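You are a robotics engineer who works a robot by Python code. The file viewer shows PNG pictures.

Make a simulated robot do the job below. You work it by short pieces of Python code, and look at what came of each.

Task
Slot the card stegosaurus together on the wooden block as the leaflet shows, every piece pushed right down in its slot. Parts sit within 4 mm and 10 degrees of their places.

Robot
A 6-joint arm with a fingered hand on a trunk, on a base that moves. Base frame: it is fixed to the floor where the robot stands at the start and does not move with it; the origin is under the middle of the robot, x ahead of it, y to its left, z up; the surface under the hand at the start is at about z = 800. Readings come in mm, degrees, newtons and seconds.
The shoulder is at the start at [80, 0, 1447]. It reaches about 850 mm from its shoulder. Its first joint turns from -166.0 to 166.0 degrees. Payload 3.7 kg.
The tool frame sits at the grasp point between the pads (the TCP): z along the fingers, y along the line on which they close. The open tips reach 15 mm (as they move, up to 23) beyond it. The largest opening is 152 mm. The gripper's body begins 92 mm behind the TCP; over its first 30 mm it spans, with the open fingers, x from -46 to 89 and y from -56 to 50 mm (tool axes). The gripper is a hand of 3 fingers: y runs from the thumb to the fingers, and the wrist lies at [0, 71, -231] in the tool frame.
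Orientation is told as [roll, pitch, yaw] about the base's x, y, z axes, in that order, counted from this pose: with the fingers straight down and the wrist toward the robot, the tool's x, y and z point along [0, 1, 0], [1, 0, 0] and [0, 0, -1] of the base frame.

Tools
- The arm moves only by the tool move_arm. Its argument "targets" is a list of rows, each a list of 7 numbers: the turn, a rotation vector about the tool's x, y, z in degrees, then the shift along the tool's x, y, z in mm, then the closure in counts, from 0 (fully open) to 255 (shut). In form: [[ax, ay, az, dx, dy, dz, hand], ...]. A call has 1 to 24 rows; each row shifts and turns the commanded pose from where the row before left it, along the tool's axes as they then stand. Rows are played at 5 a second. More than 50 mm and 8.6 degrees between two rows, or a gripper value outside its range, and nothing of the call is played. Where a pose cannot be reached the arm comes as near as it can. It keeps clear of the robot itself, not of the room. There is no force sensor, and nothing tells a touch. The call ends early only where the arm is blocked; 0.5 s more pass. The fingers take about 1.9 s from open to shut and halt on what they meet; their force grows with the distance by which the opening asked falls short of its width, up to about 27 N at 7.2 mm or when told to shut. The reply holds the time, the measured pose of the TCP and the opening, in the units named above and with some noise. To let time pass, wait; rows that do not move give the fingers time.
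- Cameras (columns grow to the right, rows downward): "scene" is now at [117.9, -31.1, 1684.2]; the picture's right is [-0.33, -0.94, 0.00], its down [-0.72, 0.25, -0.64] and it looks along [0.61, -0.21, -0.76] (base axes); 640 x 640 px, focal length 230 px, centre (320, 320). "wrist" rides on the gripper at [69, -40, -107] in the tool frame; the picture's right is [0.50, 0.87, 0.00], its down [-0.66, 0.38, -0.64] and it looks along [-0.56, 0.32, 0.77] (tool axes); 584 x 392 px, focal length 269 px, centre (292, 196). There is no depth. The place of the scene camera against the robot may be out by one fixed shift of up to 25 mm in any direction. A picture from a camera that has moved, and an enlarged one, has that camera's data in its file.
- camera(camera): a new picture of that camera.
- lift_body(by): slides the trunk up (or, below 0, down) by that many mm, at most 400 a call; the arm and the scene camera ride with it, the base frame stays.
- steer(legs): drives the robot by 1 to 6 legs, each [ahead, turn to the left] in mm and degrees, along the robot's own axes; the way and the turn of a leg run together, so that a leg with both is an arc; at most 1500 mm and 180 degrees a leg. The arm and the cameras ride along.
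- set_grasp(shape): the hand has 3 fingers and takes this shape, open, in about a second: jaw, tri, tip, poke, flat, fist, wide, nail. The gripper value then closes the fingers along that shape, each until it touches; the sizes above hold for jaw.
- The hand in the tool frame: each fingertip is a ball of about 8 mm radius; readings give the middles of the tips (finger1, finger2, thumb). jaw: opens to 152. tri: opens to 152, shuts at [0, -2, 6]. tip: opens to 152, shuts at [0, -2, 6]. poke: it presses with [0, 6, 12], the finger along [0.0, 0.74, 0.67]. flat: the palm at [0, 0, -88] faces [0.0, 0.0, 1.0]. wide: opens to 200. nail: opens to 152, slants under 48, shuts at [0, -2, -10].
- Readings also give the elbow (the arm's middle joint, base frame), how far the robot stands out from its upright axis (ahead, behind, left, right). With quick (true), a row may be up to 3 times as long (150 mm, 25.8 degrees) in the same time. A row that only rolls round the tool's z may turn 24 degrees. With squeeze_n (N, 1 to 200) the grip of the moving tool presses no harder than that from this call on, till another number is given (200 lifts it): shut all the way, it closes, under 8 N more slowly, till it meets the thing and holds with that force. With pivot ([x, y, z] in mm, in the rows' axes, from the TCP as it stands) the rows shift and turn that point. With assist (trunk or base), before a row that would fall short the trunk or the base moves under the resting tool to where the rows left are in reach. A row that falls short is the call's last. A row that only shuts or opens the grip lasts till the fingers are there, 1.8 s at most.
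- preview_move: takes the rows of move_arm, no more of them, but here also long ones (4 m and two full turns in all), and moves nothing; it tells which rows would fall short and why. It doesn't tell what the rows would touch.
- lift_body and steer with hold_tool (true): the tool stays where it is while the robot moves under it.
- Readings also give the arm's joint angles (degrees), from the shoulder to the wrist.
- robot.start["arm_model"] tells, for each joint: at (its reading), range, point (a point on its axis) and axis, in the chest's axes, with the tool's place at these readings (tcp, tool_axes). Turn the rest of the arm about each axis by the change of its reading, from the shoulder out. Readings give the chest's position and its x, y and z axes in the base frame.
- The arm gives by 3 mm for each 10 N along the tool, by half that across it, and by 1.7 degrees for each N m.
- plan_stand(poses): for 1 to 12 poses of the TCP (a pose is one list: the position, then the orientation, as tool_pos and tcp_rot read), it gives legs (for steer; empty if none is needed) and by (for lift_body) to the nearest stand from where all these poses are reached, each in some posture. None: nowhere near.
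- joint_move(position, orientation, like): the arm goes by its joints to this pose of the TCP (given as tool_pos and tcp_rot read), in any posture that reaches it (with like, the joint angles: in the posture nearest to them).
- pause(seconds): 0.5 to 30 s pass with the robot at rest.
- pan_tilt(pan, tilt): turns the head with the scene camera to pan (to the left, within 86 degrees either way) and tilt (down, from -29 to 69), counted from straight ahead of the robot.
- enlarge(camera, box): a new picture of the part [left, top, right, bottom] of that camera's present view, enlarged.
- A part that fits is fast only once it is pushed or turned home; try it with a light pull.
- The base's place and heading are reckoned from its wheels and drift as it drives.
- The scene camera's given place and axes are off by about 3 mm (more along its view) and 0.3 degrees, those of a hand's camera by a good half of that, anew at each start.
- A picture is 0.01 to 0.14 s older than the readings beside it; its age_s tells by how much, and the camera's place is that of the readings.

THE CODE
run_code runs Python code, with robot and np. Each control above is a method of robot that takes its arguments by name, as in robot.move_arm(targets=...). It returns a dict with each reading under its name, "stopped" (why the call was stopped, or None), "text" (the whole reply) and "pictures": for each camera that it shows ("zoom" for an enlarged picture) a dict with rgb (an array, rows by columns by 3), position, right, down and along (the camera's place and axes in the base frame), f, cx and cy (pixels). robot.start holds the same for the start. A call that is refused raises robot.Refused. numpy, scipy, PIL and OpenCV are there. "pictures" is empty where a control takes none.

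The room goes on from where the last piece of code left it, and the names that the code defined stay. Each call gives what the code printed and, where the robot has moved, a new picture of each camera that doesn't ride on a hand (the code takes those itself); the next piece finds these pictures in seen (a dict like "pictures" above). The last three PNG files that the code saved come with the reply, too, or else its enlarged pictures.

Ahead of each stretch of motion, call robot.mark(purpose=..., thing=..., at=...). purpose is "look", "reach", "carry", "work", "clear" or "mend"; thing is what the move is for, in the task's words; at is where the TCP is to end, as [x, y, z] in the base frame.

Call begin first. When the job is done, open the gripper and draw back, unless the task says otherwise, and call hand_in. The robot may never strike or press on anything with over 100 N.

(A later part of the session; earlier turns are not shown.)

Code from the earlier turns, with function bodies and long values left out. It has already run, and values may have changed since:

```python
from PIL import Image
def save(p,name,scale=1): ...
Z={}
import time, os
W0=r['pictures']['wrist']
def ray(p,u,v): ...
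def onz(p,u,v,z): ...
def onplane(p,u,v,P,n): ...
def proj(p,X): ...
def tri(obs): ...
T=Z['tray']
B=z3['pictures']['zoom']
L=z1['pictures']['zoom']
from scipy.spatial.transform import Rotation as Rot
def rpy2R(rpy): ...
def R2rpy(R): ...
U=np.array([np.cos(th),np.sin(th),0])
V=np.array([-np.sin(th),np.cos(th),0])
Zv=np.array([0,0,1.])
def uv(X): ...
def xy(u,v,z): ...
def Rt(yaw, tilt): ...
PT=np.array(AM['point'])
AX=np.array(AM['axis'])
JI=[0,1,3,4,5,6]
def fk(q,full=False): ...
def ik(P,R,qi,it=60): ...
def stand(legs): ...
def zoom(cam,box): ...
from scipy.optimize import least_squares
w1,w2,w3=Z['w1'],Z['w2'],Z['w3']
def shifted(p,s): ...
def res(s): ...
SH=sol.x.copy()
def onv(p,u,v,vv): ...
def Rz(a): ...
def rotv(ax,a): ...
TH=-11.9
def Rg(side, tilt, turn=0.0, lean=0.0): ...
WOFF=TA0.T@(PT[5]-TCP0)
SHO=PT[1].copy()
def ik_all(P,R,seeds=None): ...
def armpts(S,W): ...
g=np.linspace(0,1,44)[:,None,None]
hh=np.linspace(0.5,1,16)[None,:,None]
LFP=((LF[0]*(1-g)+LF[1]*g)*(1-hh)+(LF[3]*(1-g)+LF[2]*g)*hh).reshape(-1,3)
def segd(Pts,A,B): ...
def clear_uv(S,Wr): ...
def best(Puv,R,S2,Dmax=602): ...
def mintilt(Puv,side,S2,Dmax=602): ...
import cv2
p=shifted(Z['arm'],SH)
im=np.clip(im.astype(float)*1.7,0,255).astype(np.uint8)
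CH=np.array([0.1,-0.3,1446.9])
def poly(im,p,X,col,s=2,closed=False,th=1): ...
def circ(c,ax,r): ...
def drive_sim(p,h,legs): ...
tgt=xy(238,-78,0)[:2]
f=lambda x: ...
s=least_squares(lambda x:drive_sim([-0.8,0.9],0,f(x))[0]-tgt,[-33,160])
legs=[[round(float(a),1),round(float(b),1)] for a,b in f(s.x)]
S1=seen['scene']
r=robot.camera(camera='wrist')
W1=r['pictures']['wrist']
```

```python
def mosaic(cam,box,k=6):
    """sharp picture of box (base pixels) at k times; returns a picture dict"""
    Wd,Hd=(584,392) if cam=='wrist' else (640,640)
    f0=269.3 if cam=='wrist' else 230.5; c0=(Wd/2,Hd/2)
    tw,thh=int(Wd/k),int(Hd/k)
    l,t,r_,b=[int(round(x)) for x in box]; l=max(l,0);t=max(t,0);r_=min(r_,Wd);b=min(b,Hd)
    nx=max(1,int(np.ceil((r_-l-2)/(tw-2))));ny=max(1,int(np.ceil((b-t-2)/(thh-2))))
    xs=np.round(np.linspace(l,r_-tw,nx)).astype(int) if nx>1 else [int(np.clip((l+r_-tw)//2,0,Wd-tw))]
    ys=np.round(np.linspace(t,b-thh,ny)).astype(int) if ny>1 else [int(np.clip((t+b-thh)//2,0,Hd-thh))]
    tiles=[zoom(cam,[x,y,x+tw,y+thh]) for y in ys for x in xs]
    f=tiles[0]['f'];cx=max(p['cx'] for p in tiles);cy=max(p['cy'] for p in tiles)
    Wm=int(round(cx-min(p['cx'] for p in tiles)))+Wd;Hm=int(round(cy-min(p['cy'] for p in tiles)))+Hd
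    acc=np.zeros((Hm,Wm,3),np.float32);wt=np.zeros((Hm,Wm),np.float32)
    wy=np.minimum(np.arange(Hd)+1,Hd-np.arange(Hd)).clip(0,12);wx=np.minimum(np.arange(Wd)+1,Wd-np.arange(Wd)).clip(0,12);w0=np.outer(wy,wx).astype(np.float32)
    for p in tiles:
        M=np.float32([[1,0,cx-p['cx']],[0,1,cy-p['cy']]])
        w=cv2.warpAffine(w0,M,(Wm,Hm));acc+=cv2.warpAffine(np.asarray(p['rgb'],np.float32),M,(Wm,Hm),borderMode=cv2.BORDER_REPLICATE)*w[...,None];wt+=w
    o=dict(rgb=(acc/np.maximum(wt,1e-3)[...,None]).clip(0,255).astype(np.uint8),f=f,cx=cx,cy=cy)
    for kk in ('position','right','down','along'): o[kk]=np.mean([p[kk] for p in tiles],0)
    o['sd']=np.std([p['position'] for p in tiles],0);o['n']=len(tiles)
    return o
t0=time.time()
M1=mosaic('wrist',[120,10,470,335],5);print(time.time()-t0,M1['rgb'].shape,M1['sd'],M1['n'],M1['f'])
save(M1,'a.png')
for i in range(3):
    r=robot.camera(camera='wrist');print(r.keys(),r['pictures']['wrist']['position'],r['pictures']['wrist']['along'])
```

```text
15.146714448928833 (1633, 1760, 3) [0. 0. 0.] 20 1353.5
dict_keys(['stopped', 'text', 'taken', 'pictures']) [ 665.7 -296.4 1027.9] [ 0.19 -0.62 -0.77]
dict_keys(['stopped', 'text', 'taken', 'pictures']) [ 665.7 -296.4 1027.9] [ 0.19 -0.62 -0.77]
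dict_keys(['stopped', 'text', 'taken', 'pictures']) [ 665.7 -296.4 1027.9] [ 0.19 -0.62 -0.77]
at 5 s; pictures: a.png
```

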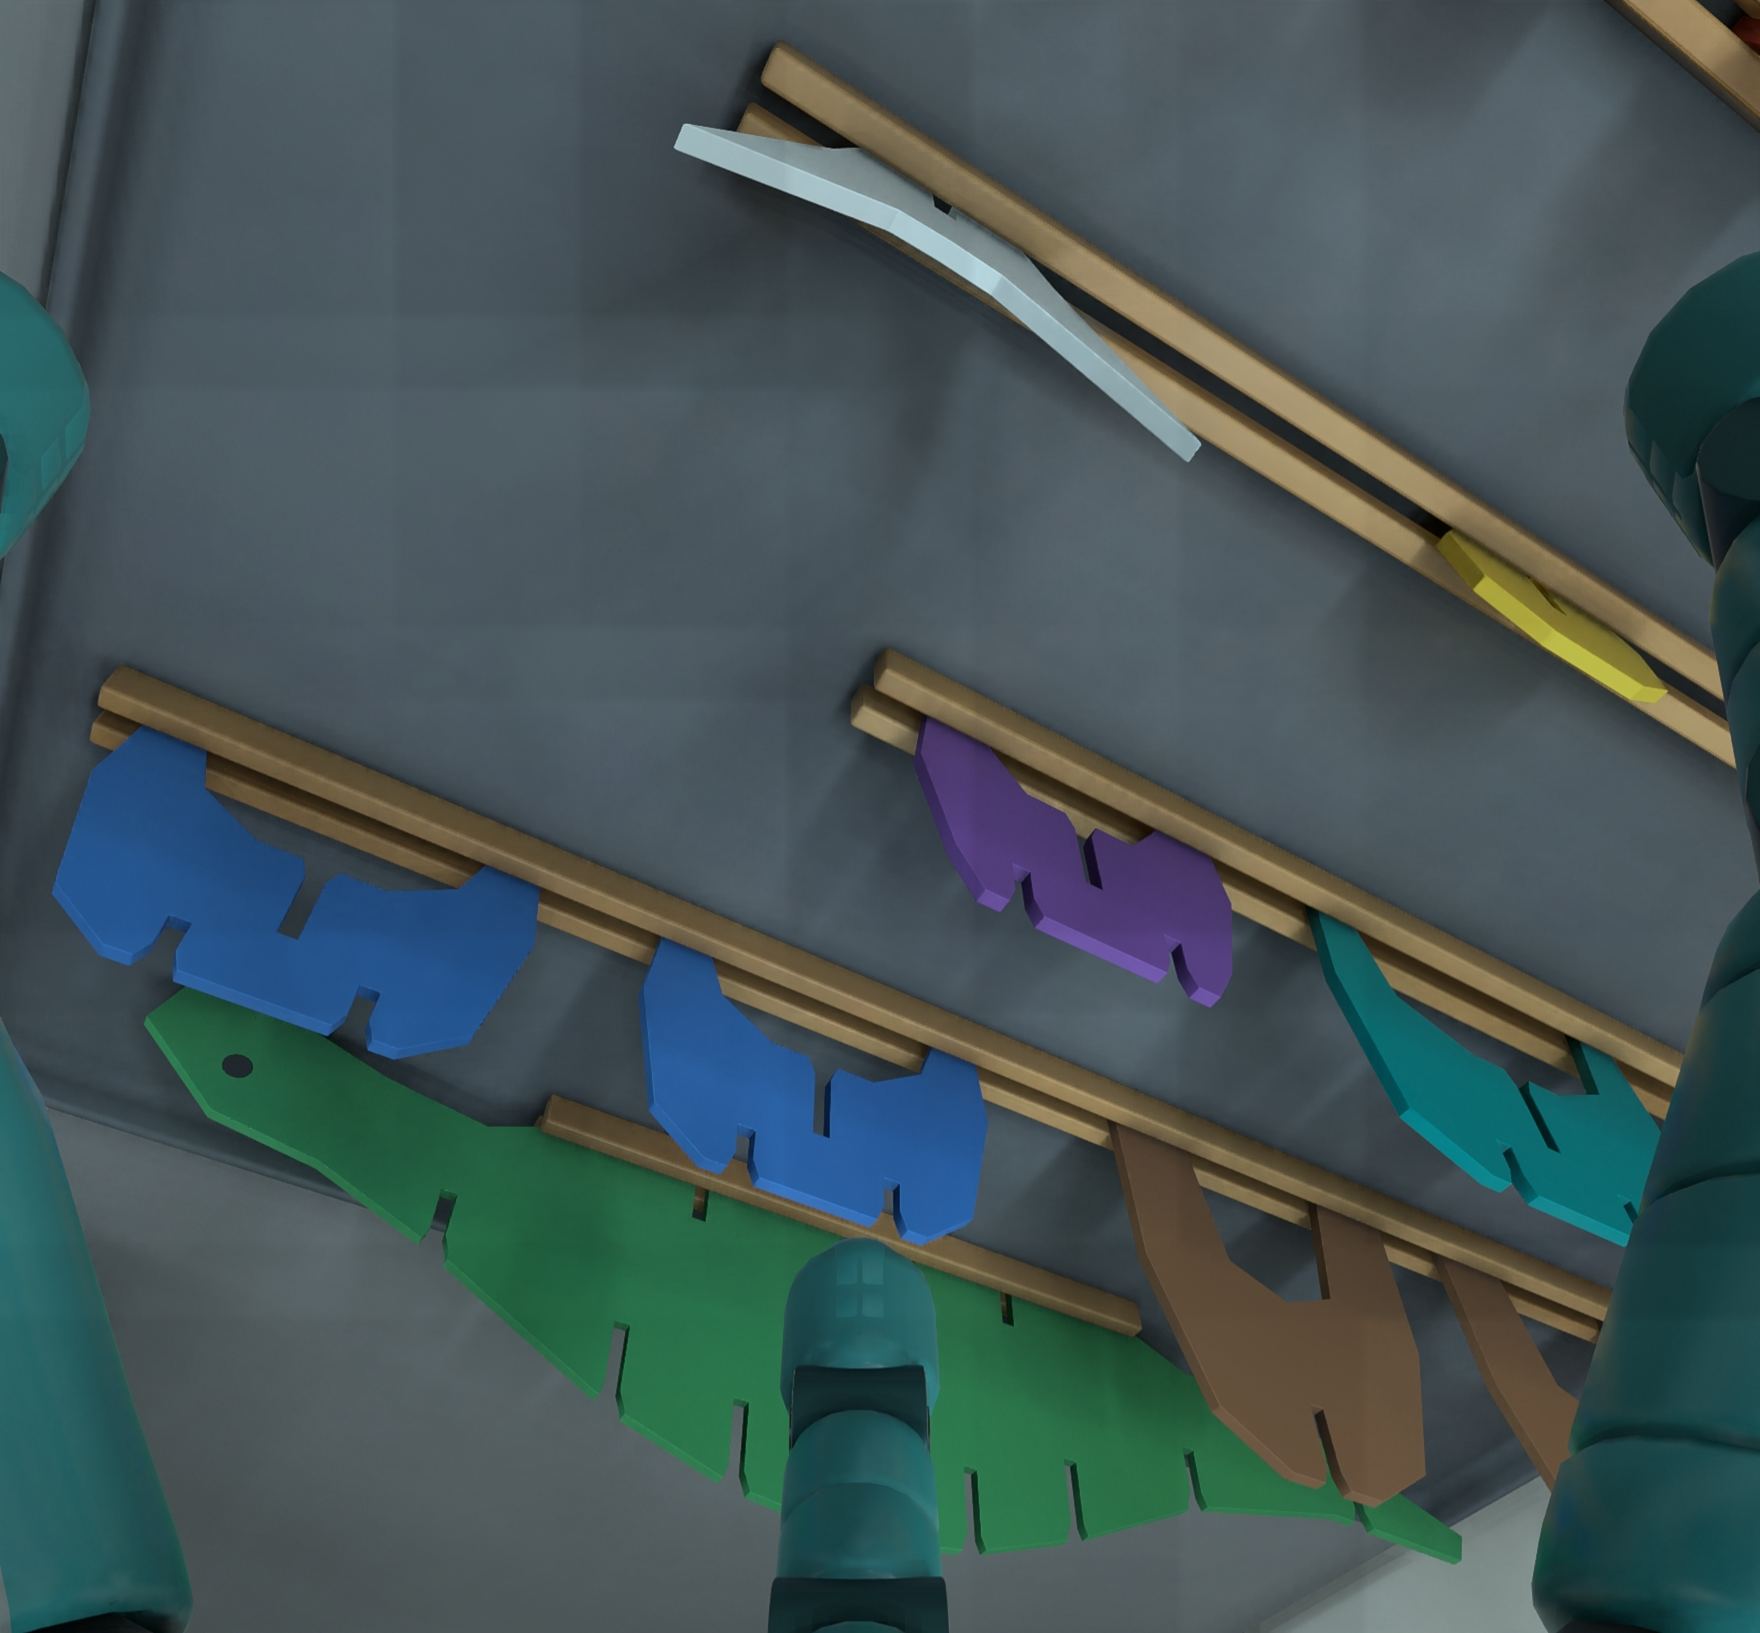

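```python
def moved(p,d):  # planar odometry correction of an old view
    q=dict(p);R=Rz(d[2]);q['position']=R@np.array(p['position'])+np.array([d[0],d[1],0])
    for k in ('right','down','along'): q[k]=R@np.array(p[k])
    return q
b1=Z['blk1'];lf1=Z['lf1']
def sh_rot(p,s,head): return shifted(p,Rz(head)@s)
obs={
 'spikeNear':[('w0',w1,404/2.5,538/2.5),('w1',M1,686,124),('s0',T,517/2,820/2)],
 'spikeFar':[('w0',w1,611/2.5,637/2.5),('w1',M1,1200,444),('s0',T,481/2,671/2)],
 'blue slotL':[('w0',w2,527/2,548/2),('w1',M1,278,932)],
 'blue slotR':[('w0',w2,545/2,558/2),('w1',M1,298,939)],
 'blue top1':[('w0',w2,466/2,562/2),('w1',M1,191,923)],
 'pur slotR':[('w0',w1,497/2.5,717/2.5),('w1',M1,1101,889)],
 'teal corner':[('w0',w1,762/2.5,798/2.5),('w1',M1,1599,1095)],
 'eye':[('w1',M1,237,1066),('s0',T,1084/2,838/2)],
 'legslot':[('w1',M1,1318,1409),('s0',T,771/2,337/2)],
 'blockFR':[('w0',w3,570,280.5),('s0',B,444,233),('s1',b1,707/1.5,279/1.5)],
 'blockFL':[('s0',B,119,272),('s1',b1,188/1.5,443/1.5)],
 'slotL far':[('s0',B,219,262),('s1',b1,346.5/1.5,402/1.5)],
 'slotL near':[('s0',B,219.5,346),('s1',b1,360.5/1.5,554/1.5)],
 'slotR far':[('s0',B,343,245),('s1',b1,546/1.5,338/1.5)],
 'slotR near':[('s0',B,350,330),('s1',b1,570/1.5,482/1.5)],
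 'leafTR':[('s0',B,390,370),('s1',b1,564/1.5,755/1.5)],
 'leafTL':[('s0',L,6,207),('s1',lf1,39/1.5,398/1.5)],
 'leafBL':[('s0',L,111,551),('s1',lf1,300/1.5,707/1.5)],
 'deskFL':[('s0',Z['under'],56/1.5,307/1.5),('s1',lf1,238/1.5,795/1.5)],
}
def cams(tag,p,x):
    s,d=x[:3],x[3:6]
    if tag=='w0': return moved(p,d)
    if tag=='s0': return moved(shifted(p,s),d)
    if tag=='s1': return sh_rot(p,s,-12.8)
    return p
def res(x,show=False):
    o=[]
    for n,ob in obs.items():
        oo=[(cams(t,p,x),a,b) for t,p,a,b in ob];X,e=tri(oo)
        if show: print(n,uv(X),np.round(e,1))
        for p,a,b in oo: o+=list((proj(p,X)-[a,b])/p['f']*1000)
    return np.r_[o,x[:3]/20,x[3:5]/3,x[5]/0.5]
sol=least_squares(res,np.r_[SH,0,0,0],loss='soft_l1');print(sol.x);_=res(sol.x,True)
```

```text
[ -0.71  -2.67 -24.99  -0.32   0.78  -0.2 ]
spikeNear [ 708.56 -186.76  856.33] [0.1 0.1 0.2]
spikeFar [ 779.94 -187.52  855.49] [0.3 0.4 0.3]
blue slotL [ 696.96 -335.09  846.75] [0.5 0.5]
blue slotR [ 700.48 -333.71  848.07] [0.5 0.5]
blue top1 [ 684.09 -334.34  853.04] [0.1 0.1]
pur slotR [ 820.73 -261.93  839.36] [0.1 0.1]
teal corner [ 950.67 -262.34  828.95] [1.3 1.3]
eye [ 696.08 -400.38  824.18] [0.2 0.2]
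legslot [ 922.46 -333.28  874.08] [0.3 0.3]
blockFR [1032.87   41.12  819.36] [0.3 0.9 0.6]
blockFL [1023.69  278.26  817.99] [0.1 0.1]
slotL far [1011.18  203.61  830.73] [0.4 0.4]
slotL near [927.57 199.6  830.05] [0.1 0.1]
slotR far [1014.81  114.18  832.34] [0.1 0.1]
slotR near [935.94 111.27 825.02] [0.4 0.4]
leafTR [ 680.21   58.47 1055.75] [0.1 0.1]
leafTL [ 692.75  475.25 1058.23] [0.5 0.5]
leafBL [544.94 482.62 798.65] [0.6 0.6]
deskFL [509.88 515.29 790.78] [0.4 0.4]
at 5 s; pictures: none, as the robot has not moved
```

```python
def rect(p,O,ex,ey,xr,yr,s=8,grid=10,gain=1.3,lab=True):
    """view of plane O+x*ex+y*ey; x to the right, y up"""
    xs=np.arange(xr[0],xr[1],1/s);ys=np.arange(yr[1],yr[0],-1/s)
    X=np.asarray(O)+xs[None,:,None]*np.asarray(ex)+ys[:,None,None]*np.asarray(ey)
    q=proj(p,X).astype(np.float32)-0.5
    im=cv2.remap(np.ascontiguousarray(p['rgb']),q[...,0],q[...,1],cv2.INTER_CUBIC)
    im=np.clip(im*float(gain),0,255).astype(np.uint8)
    if grid:
        ov=im.copy()
        for x in np.arange(np.ceil(xr[0]/grid)*grid,xr[1],grid):
            c=int(round((x-xr[0])*s));cv2.line(ov,(c,0),(c,im.shape[0]),(255,255,255),1)
        for y in np.arange(np.ceil(yr[0]/grid)*grid,yr[1],grid):
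            c=int(round((yr[1]-y)*s));cv2.line(ov,(0,c),(im.shape[1],c),(255,255,255),1)
        im=cv2.addWeighted(ov,0.25,im,0.75,0)
        if lab:
          for x in np.arange(np.ceil(xr[0]/grid)*grid,xr[1],grid): cv2.putText(im,'%g'%x,(int((x-xr[0])*s)+2,12),0,0.4,(255,255,0),1,cv2.LINE_AA)
          for y in np.arange(np.ceil(yr[0]/grid)*grid,yr[1],grid): cv2.putText(im,'%g'%y,(2,int((yr[1]-y)*s)-2),0,0.4,(255,255,0),1,cv2.LINE_AA)
    return im
def put(im,n): Image.fromarray(im).save(n)
put(np.vstack([rect(M1,xy(0,-334,0),U,Zv,(650,810),(800,870),10),rect(M1,xy(0,-334,0),U,Zv,(820,980),(800,900),10)]),'a.png')
put(rect(M1,xy(0,-262,0),U,Zv,(780,980),(800,880),8),'b.png')
put(rect(M1,xy(0,-404,0),U,Zv,(660,1070),(795,900),4.5),'c.png')
```

```text
at 5 s; pictures: a.png, b.png, c.png
```

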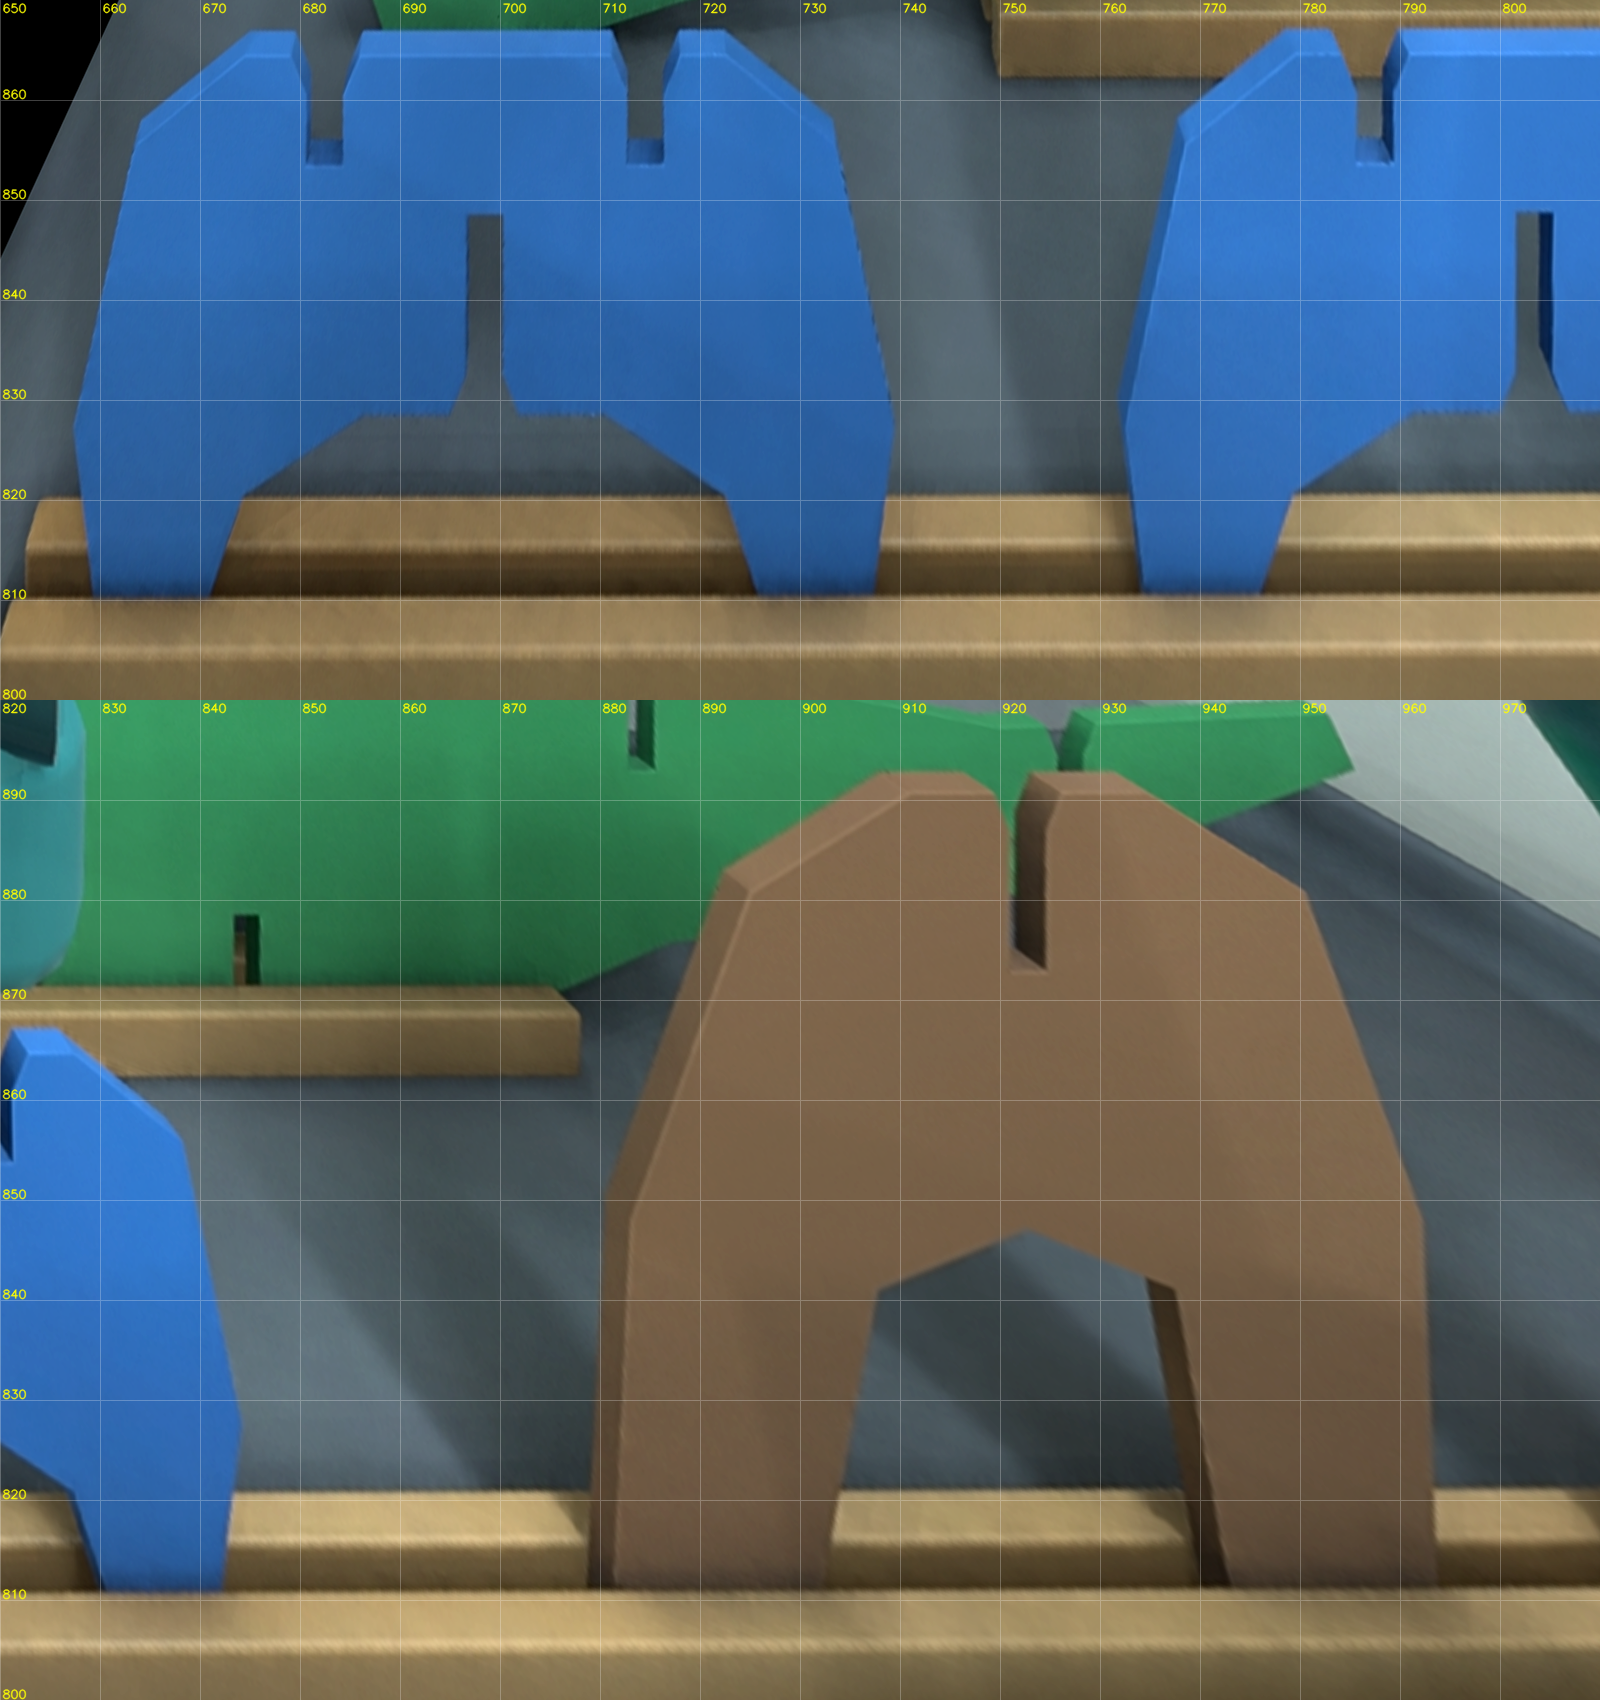

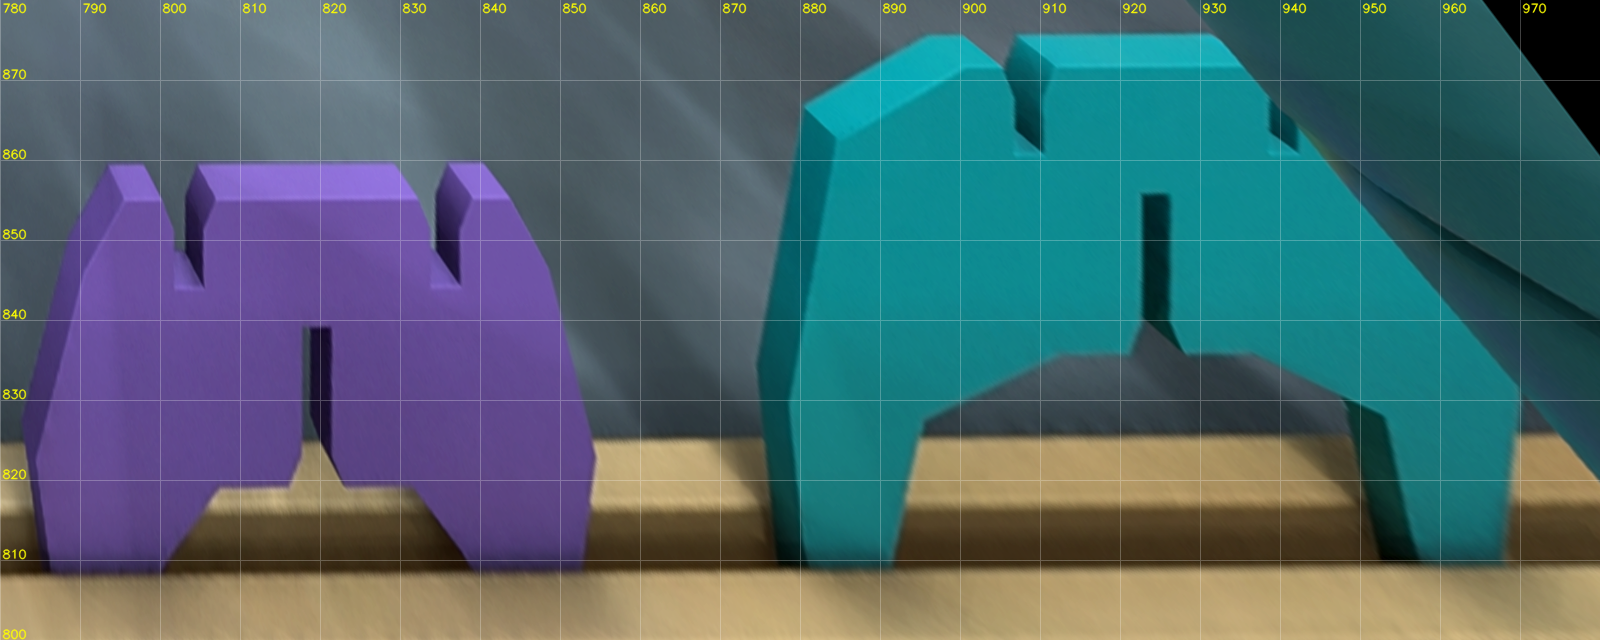

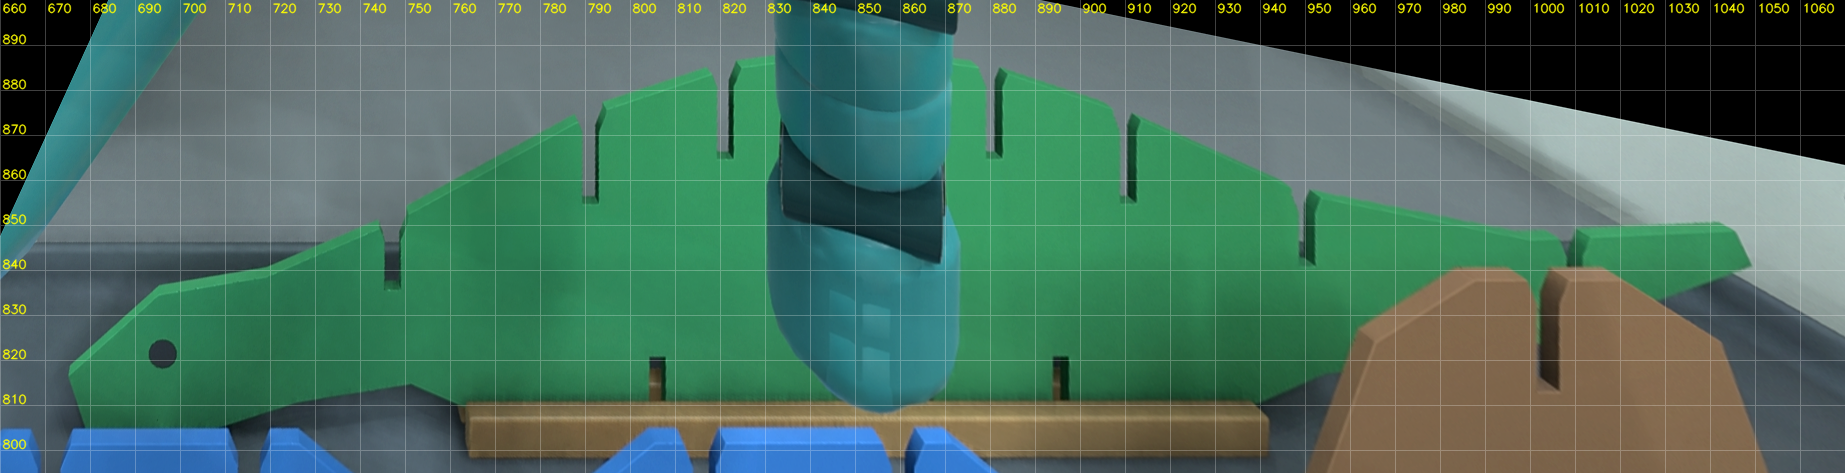

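```python
from scipy.spatial.transform import Slerp
c30,s30,c40,s40=np.cos(np.radians(30)),0.5,np.cos(np.radians(40)),np.sin(np.radians(40))
RCT=np.array([[s30,c30,0],[-c40*c30,c40*s30,-s40],[-s40*c30,s40*s30,c40]]).T  # camera axes in tool
PCT=np.array([69.28,-40,-106.])
def camR(p):
    M=np.array([p['right'],p['down'],p['along']],float).T;u_,s_,v_=np.linalg.svd(M);return u_@v_
def tool_of(p):
    R=camR(p)@RCT.T;return np.array(p['position'])-R@PCT,R
LOG=[]
class St: pass
st=St();st.hand=0
def upd(r,pic=True):
    st.r=r;st.q=np.array(r['joint angles']);st.chest=np.array(r['chest position']);st.CA=np.array(r['chest axes']).T
    p=r['pictures'].get('wrist') if r.get('pictures') else None
    if p is None: p=robot.camera(camera='wrist')['pictures']['wrist']
    st.w=p;st.P,st.R=tool_of(p)
    LOG.append((np.array(r['tool_pos']),rpy2R(r['tcp_rot']),np.array(p['position']),camR(p)))
    return r
r1=dict(tool_pos=[688.7,-371.2,921.3],tcp_rot=[0.1,0.1,-12.8],pictures={'wrist':W1});r1['joint angles']=[15.1,48.9,0,27.4,-10.6,-114.9,-16.2];r1['chest position']=[215.8,-125.5,1445.8];r1['chest axes']=[[0.9753,-0.2209,-0.0013],[0.2209,0.9753,-0.0003],[0.0013,0,1]]
upd(r1);print(st.P,R2rpy(st.R),tool_of(W0)[0],R2rpy(tool_of(W0)[1]))
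st.Pc,st.Rc=st.P.copy(),st.R.copy()
def shoulder(dz=0): return st.chest+st.CA@SHO+[0,0,dz]
def slerp(Ra,Rb,s): return Ra@Rot.from_rotvec(Rot.from_matrix(Ra.T@Rb).as_rotvec()*s).as_matrix()
def dense(wps,wrist=False,n=40,blend=0):
    Ps=[];Rs=[]
    for (Pa,Ra),(Pb,Rb) in zip(wps[:-1],wps[1:]):
        for s in np.linspace(0,1,n,endpoint=False):
            R=slerp(Ra,Rb,s)
            Ps.append((Pa+Ra@WOFF)*(1-s)+(Pb+Rb@WOFF)*s-R@WOFF if wrist else Pa*(1-s)+Pb*s);Rs.append(R)
    Ps.append(wps[-1][0]);Rs.append(wps[-1][1]);return np.array(Ps),Rs
def timed(Ps,Rs,v=35,w=7,nmin=2,ease=True):
    ds=[max(np.linalg.norm(Ps[i+1]-Ps[i])/v,np.degrees(Rot.from_matrix(Rs[i].T@Rs[i+1]).magnitude())/w,1e-6) for i in range(len(Ps)-1)]
    c=np.r_[0,np.cumsum(ds)];n=max(nmin,int(np.ceil(c[-1]))+(2 if ease and c[-1]>2.5 else 0))
    sp=np.ones(n)
    if ease and n>=5: sp[[0,-1]]=0.33;sp[[1,-2]]=0.7
    t=np.cumsum(sp)/sp.sum()*c[-1];out=[]
    for x in t:
        i=min(np.searchsorted(c,x,'right')-1,len(ds)-1);s=min((x-c[i])/ds[i],1)
        out.append((Ps[i]*(1-s)+Ps[i+1]*s,slerp(Rs[i],Rs[i+1],s)))
    return out
def torows(path,hand,P=None,R=None):
    P=st.Pc if P is None else P;R=st.Rc if R is None else R;rows=[]
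    hs=np.broadcast_to(hand,(len(path),))
    for (Pn,Rn),h in zip(path,hs):
        rows.append([float(round(x,3)) for x in np.r_[np.degrees(Rot.from_matrix(R.T@Rn).as_rotvec()),R.T@(Pn-P)]]+[int(h)]);P,R=Pn,Rn
    return rows
LF=np.array([[528.,62,799],[545,483,799],[693,476,1060],[679,57,1060]])
def setleaf():
    global LFP
    LFP=((LF[0]*(1-g)+LF[1]*g)*(1-hh)+(LF[3]*(1-g)+LF[2]*g)*hh).reshape(-1,3)
setleaf()
def check(path,dz=0,q=None,show=True):
    q=st.q.copy() if q is None else q.copy();C=st.chest+[0,0,dz];rep=[]
    for P,R in path:
        q,e=ik(st.CA.T@(P-C),st.CA.T@R,q)
        _,_,pts,_=fk(q,True);S,E,Wr=[uv(C+st.CA@pts[i]) for i in (1,2,4)]
        hb=uv(P+R@[0,0,-146]);cam=uv(P+R@[69,-40,-107])
        cl=min(segd(LFP,S,E)-45,segd(LFP,E,Wr)-40,segd(LFP,Wr,hb)-45,segd(LFP,hb,uv(P+R@[0,0,-50]))-58,segd(LFP,hb,cam)-30,segd(LFP,uv(P),uv(P)-[0,0,80])-45)
        rep.append(np.r_[uv(P),np.linalg.norm(uv(P+R@WOFF)-S),e,cl,q[JI]])
    rep=np.array(rep)
    if show:
        print('   u v z  D err leaf | joints')
        for x in rep[::max(1,len(rep)//6)].tolist()+[rep[-1]]: print('  ',np.round(x).astype(int))
        print('  maxD %.1f maxerr %.1f minleaf %.0f'%(rep[:,3].max(),rep[:,4].max(),rep[:,5].min()))
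    return rep,q
RB=Rg(-1,30)
P1=xy(865,-290,965)
path=timed(*dense([(st.Pc,st.Rc),(P1,RB)],wrist=True))
rep,q=check(path);print(len(path))
rows=torows(path,np.linspace(10,150,len(path)))
print(robot.preview_move(targets=rows)['text'])
check([(P1,RB),(xy(918,-333,930),RB),(xy(918,-333,870),RB)],dz=-260,q=q);
```

```text
[ 689.29 -373.01  922.02] [ -0.14   0.06 -12.72] [ 517.73 -135.93  922.05] [-0.06 -0.11 -0.07]
   u v z  D err leaf | joints
   [ 752 -221  922  601    7  184   15   48   30   -9 -115  -15]
   [ 758 -215  921  597   14  179   17   46   34    0 -115   -6]
   [ 770 -212  922  594    9  182   20   44   38   10 -115    4]
   [ 786 -214  926  591    0  195   22   43   40   20 -114   14]
   [ 806 -222  933  589    0  219   25   43   42   29 -109   23]
   [ 826 -238  942  588    0  250   27   42   43   36 -103   31]
   [ 846 -260  953  587    0  283   30   43   43   43  -97   37]
   [ 862 -285  963  588    0  304   32   43   43   48  -90   42]
   [ 865 -290  965  588    0  306   32   43   43   48  -89   43]
  maxD 601.0 maxerr 13.8 minleaf 179
16
every row is in reach
fingertips at the last pose, as now bent (base frame): [[842.0, -517.0, 997.0], [718.0, -491.0, 924.0], [806.0, -381.0, 961.0]]
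   u v z  D err leaf | joints
   [ 865 -290  965  517   14  255   32   54   78   58 -115   81]
   [ 918 -333  930  587    0  271   33   66   44   51 -105   61]
   [ 918 -333  870  595    0  268   33   63   36   49  -98   53]
   [ 918 -333  870  595    0  268   33   63   36   49  -98   53]
  maxD 595.4 maxerr 14.2 minleaf 255
at 5 s; pictures: scene
```

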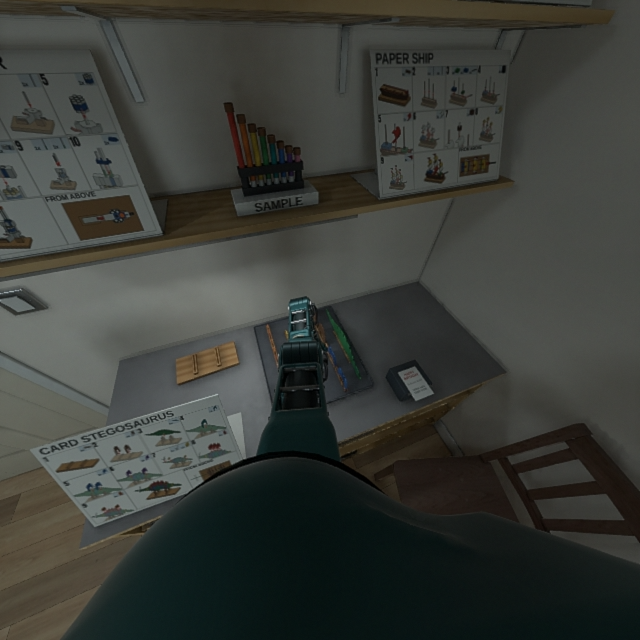

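```python
TILT=32;RB=Rg(-1,TILT)
P1=xy(918,-333,1150)
W_a=st.Pc+st.Rc@WOFF;W_b=P1+RB@WOFF
Ps=[];Rs=[]
for s in np.linspace(0,1,80):
    R=rotv(-V,TILT*(1-(1-s)**2))@Rz(-90*s)@slerp(st.Rc,rpy2R([0,0,TH]),s)
    Ps.append(W_a*(1-s)+W_b*s-R@WOFF);Rs.append(R)
path=timed(np.array(Ps),Rs);rep,q=check(path);print(len(path))
check([(xy(918,-333,930),RB),(xy(918,-333,870),RB)],dz=-240,q=q);
rows=torows(path,np.linspace(10,170,len(path)))
print(robot.preview_move(targets=rows)['text'])
def play(path,hand,show=True,**kw):
    hs=np.broadcast_to(hand,(len(path),))
    for i in range(0,len(path),24):
        rows=torows(path[i:i+24],hs[i:i+24]);r=robot.move_arm(targets=rows,**kw)
        st.Pc,st.Rc=path[min(i+24,len(path))-1];st.hand=rows[-1][-1];upd(r)
        if r['stopped']: print('STOPPED',r['stopped'],r['text']);break
    if show: rpt()
    return r
def rpt():
    r=st.r;print('t',r['t'],'P',uv(st.P),'P-cmd',uv(st.P-st.Pc),'rot-cmd',uv(np.degrees(Rot.from_matrix(st.R@st.Rc.T).as_rotvec())),'w',r['width'],'tips',r['fingertips'],'q',r['joint angles'],'chest',uv(st.chest))
if rep[:,4].max()<8:
    robot.mark(purpose='reach',thing='first leg piece',at=[float(x) for x in xy(918,-333,870)])
    r=play(path,np.linspace(10,170,len(path)));print(r['text']);save(st.w,'a.png',2)
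```

```text
u v z  D err leaf | joints
   [ 756 -224  924  600    7  186   15   48   31   -9 -115  -15]
   [ 781 -232  940  593   13  193   18   47   38   -2 -115   -7]
   [ 811 -242  964  586   10  210   20   47   44    7 -115    3]
   [ 839 -254  994  581    2  239   23   48   47   17 -115   13]
   [ 865 -268 1030  579    0  279   25   50   49   27 -113   24]
   [ 887 -286 1069  579    0  317   28   53   49   36 -110   35]
   [ 905 -307 1109  581    0  341   31   57   47   44 -106   46]
   [ 916 -328 1144  586    0  365   33   61   44   50 -102   54]
   [ 918 -333 1150  587    0  370   33   61   43   51 -101   56]
  maxD 600.3 maxerr 12.5 minleaf 186
16
   u v z  D err leaf | joints
   [ 918 -333  930  584    0  274   33   62   46   51 -103   59]
   [ 918 -333  870  595    0  271   33   61   37   50  -96   50]
   [ 918 -333  870  595    0  271   33   61   37   50  -96   50]
  maxD 595.0 maxerr 0.0 minleaf 271
would fall short: row 3 (row 3: joint 5 at its end (1 is at the shoulder); short by 9.0 mm and 4.0 degrees; another posture of the arm reaches the last pose; with assist the robot looks for a place from which the rows are in reach)
fingertips at the last pose, as now bent (base frame): [[883.0, -570.0, 1184.0], [762.0, -545.0, 1106.0], [849.0, -434.0, 1146.0]]
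at 5 s; pictures: scene
```

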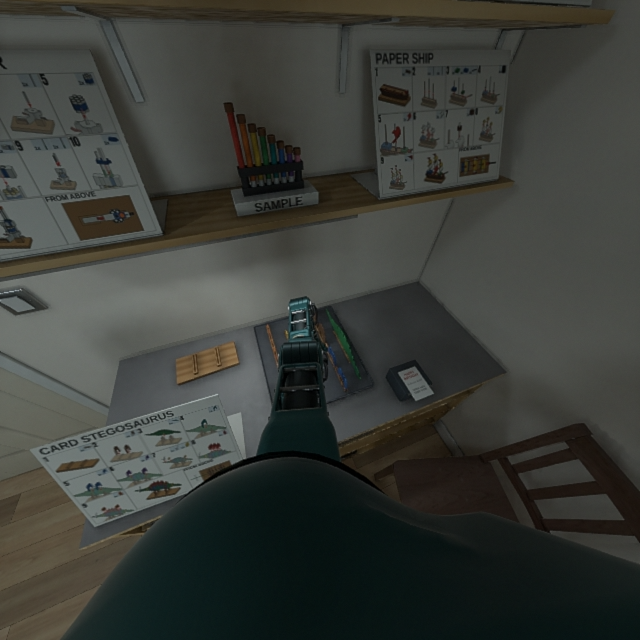

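```python
def fkw(q,dz=0):
    p,r=fk(q);return st.chest+[0,0,dz]+st.CA@p,st.CA@r
def ikw(P,R,q=None,dz=0): return ik(st.CA.T@(P-st.chest-[0,0,dz]),st.CA.T@R,st.q if q is None else q,200)
def jdense(Pa,Ra,Pb,Rb,qa=None,qb=None,n=60):
    qa,ea=ikw(Pa,Ra,qa);qb,eb=ikw(Pb,Rb,qa if qb is None else qb)
    pa,ra=fkw(qa);pb,rb=fkw(qb);Ps=[];Rs=[]
    da=Rot.from_matrix(Ra@ra.T).as_rotvec();db=Rot.from_matrix(Rb@rb.T).as_rotvec()
    for s in np.linspace(0,1,n):
        p,r=fkw(qa*(1-s)+qb*s);Ps.append(p+(Pa-pa)*(1-s)+(Pb-pb)*s);Rs.append(Rot.from_rotvec(da*(1-s)+db*s).as_matrix()@r)
    return np.array(Ps),Rs
path=timed(*jdense(st.Pc,st.Rc,P1,RB,qb=q));rep,q2=check(path);print(len(path))
pv=robot.preview_move(targets=torows(path,np.linspace(10,170,len(path))))['text'];print(pv)
if pv.startswith('every row'):
    robot.mark(purpose='reach',thing='first leg piece',at=[float(x) for x in xy(918,-333,870)])
    r=play(path,np.linspace(10,170,len(path)));print(r['text']);save(st.w,'a.png',2)
```

```text
u v z  D err leaf | joints
   [ 757 -225  925  601    3  186   15   49   29   -9 -115  -15]
   [ 787 -235  941  600    0  197   17   50   31   -2 -114   -6]
   [ 819 -250  964  598    0  220   20   52   33    6 -112    4]
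   [ 848 -267  992  596    0  253   22   54   35   14 -110   14]
   [ 872 -284 1025  594    0  294   25   55   37   23 -108   24]
   [ 892 -302 1062  592    0  332   28   57   39   32 -106   34]
   [ 907 -318 1103  590    0  350   30   59   41   41 -103   45]
   [ 917 -331 1142  587    0  367   33   61   43   49 -101   54]
   [ 918 -333 1150  587    0  370   33   61   43   51 -101   56]
  maxD 601.5 maxerr 2.9 minleaf 186
16
every row is in reach
fingertips at the last pose, as now bent (base frame): [[883.0, -570.0, 1184.0], [762.0, -544.0, 1106.0], [849.0, -434.0, 1146.0]]
t 8.4 P [ 918.17 -333.67 1150.75] P-cmd [ 0.17 -0.67  0.75] rot-cmd [ 0.08  0.23 -0.03] w 48.6 tips [[26.2, 14.7, 5.1], [-25.9, 15.4, 4.5], [-0.1, -30.4, 5.6]] q [33.2, 62.2, 0.0, 41.5, 50.5, -100.2, 55.3] chest [ 235.73  -78.89 1448.3 ]
t: 8.4
tool_pos: [829.5, -516.9, 1150.0]
tcp_rot: [31.8, 0.1, -102.0]
width: 48.6
shape: jaw
fingertips: [[26.2, 14.7, 5.1], [-25.9, 15.4, 4.5], [-0.1, -30.4, 5.6]]
joint angles: [33.2, 62.2, 0.0, 41.5, 50.5, -100.2, 55.3]
elbow: [512.2, -374.0, 1318.1]
joints allow a turn about the tool's z of: [100.0, -30.0]
trunk travel left (down, up): [-808.0, 32.0]
robot x, y, heading: [213.1, -125.4, -12.7]
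stands out: [730.0, 268.0, 304.0, 380.0]
chest position: [214.4, -125.8, 1448.3]
chest axes: [[0.9754, -0.2206, -0.0001], [0.2206, 0.9754, 0.0002], [0.0, -0.0002, 1.0]]
head pan, tilt: [-19.4, 49.9]
at 8 s; pictures: scene, a.png
```

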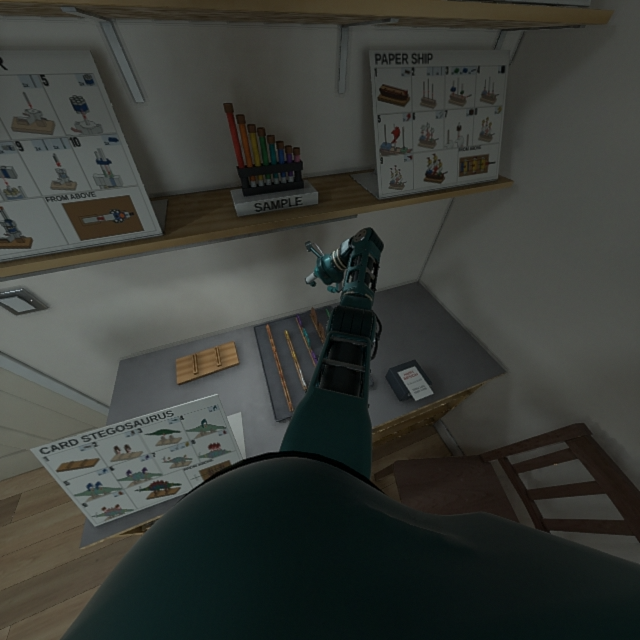

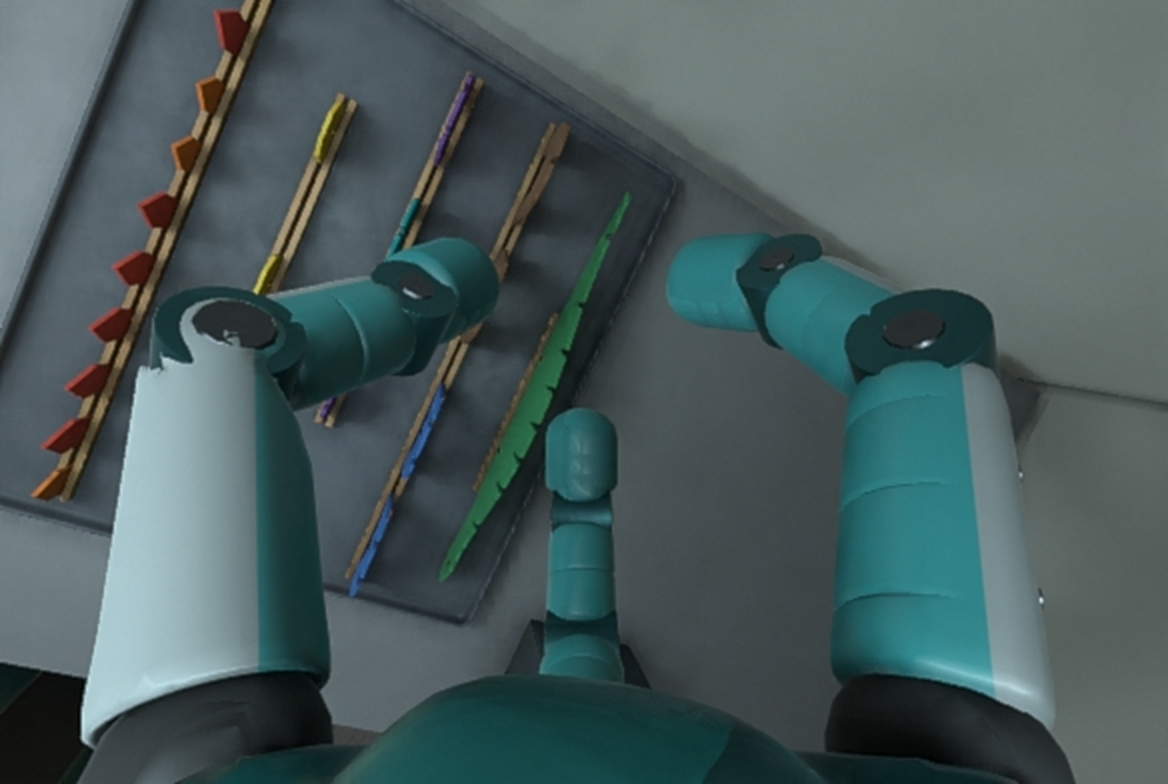

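```python
M2=mosaic('wrist',[10,0,345,305],5);save(M2,'a.png')
Z['hand']=zoom('scene',[295,220,390,315]);put(np.clip(cv2.resize(np.ascontiguousarray(Z['hand']['rgb']),None,fx=1.6,fy=1.6,interpolation=cv2.INTER_CUBIC)*1.5,0,255).astype(np.uint8),'b.png')
print(M2['rgb'].shape)
```

```text
(1533, 1685, 3)
at 8 s; pictures: a.png, b.png
```

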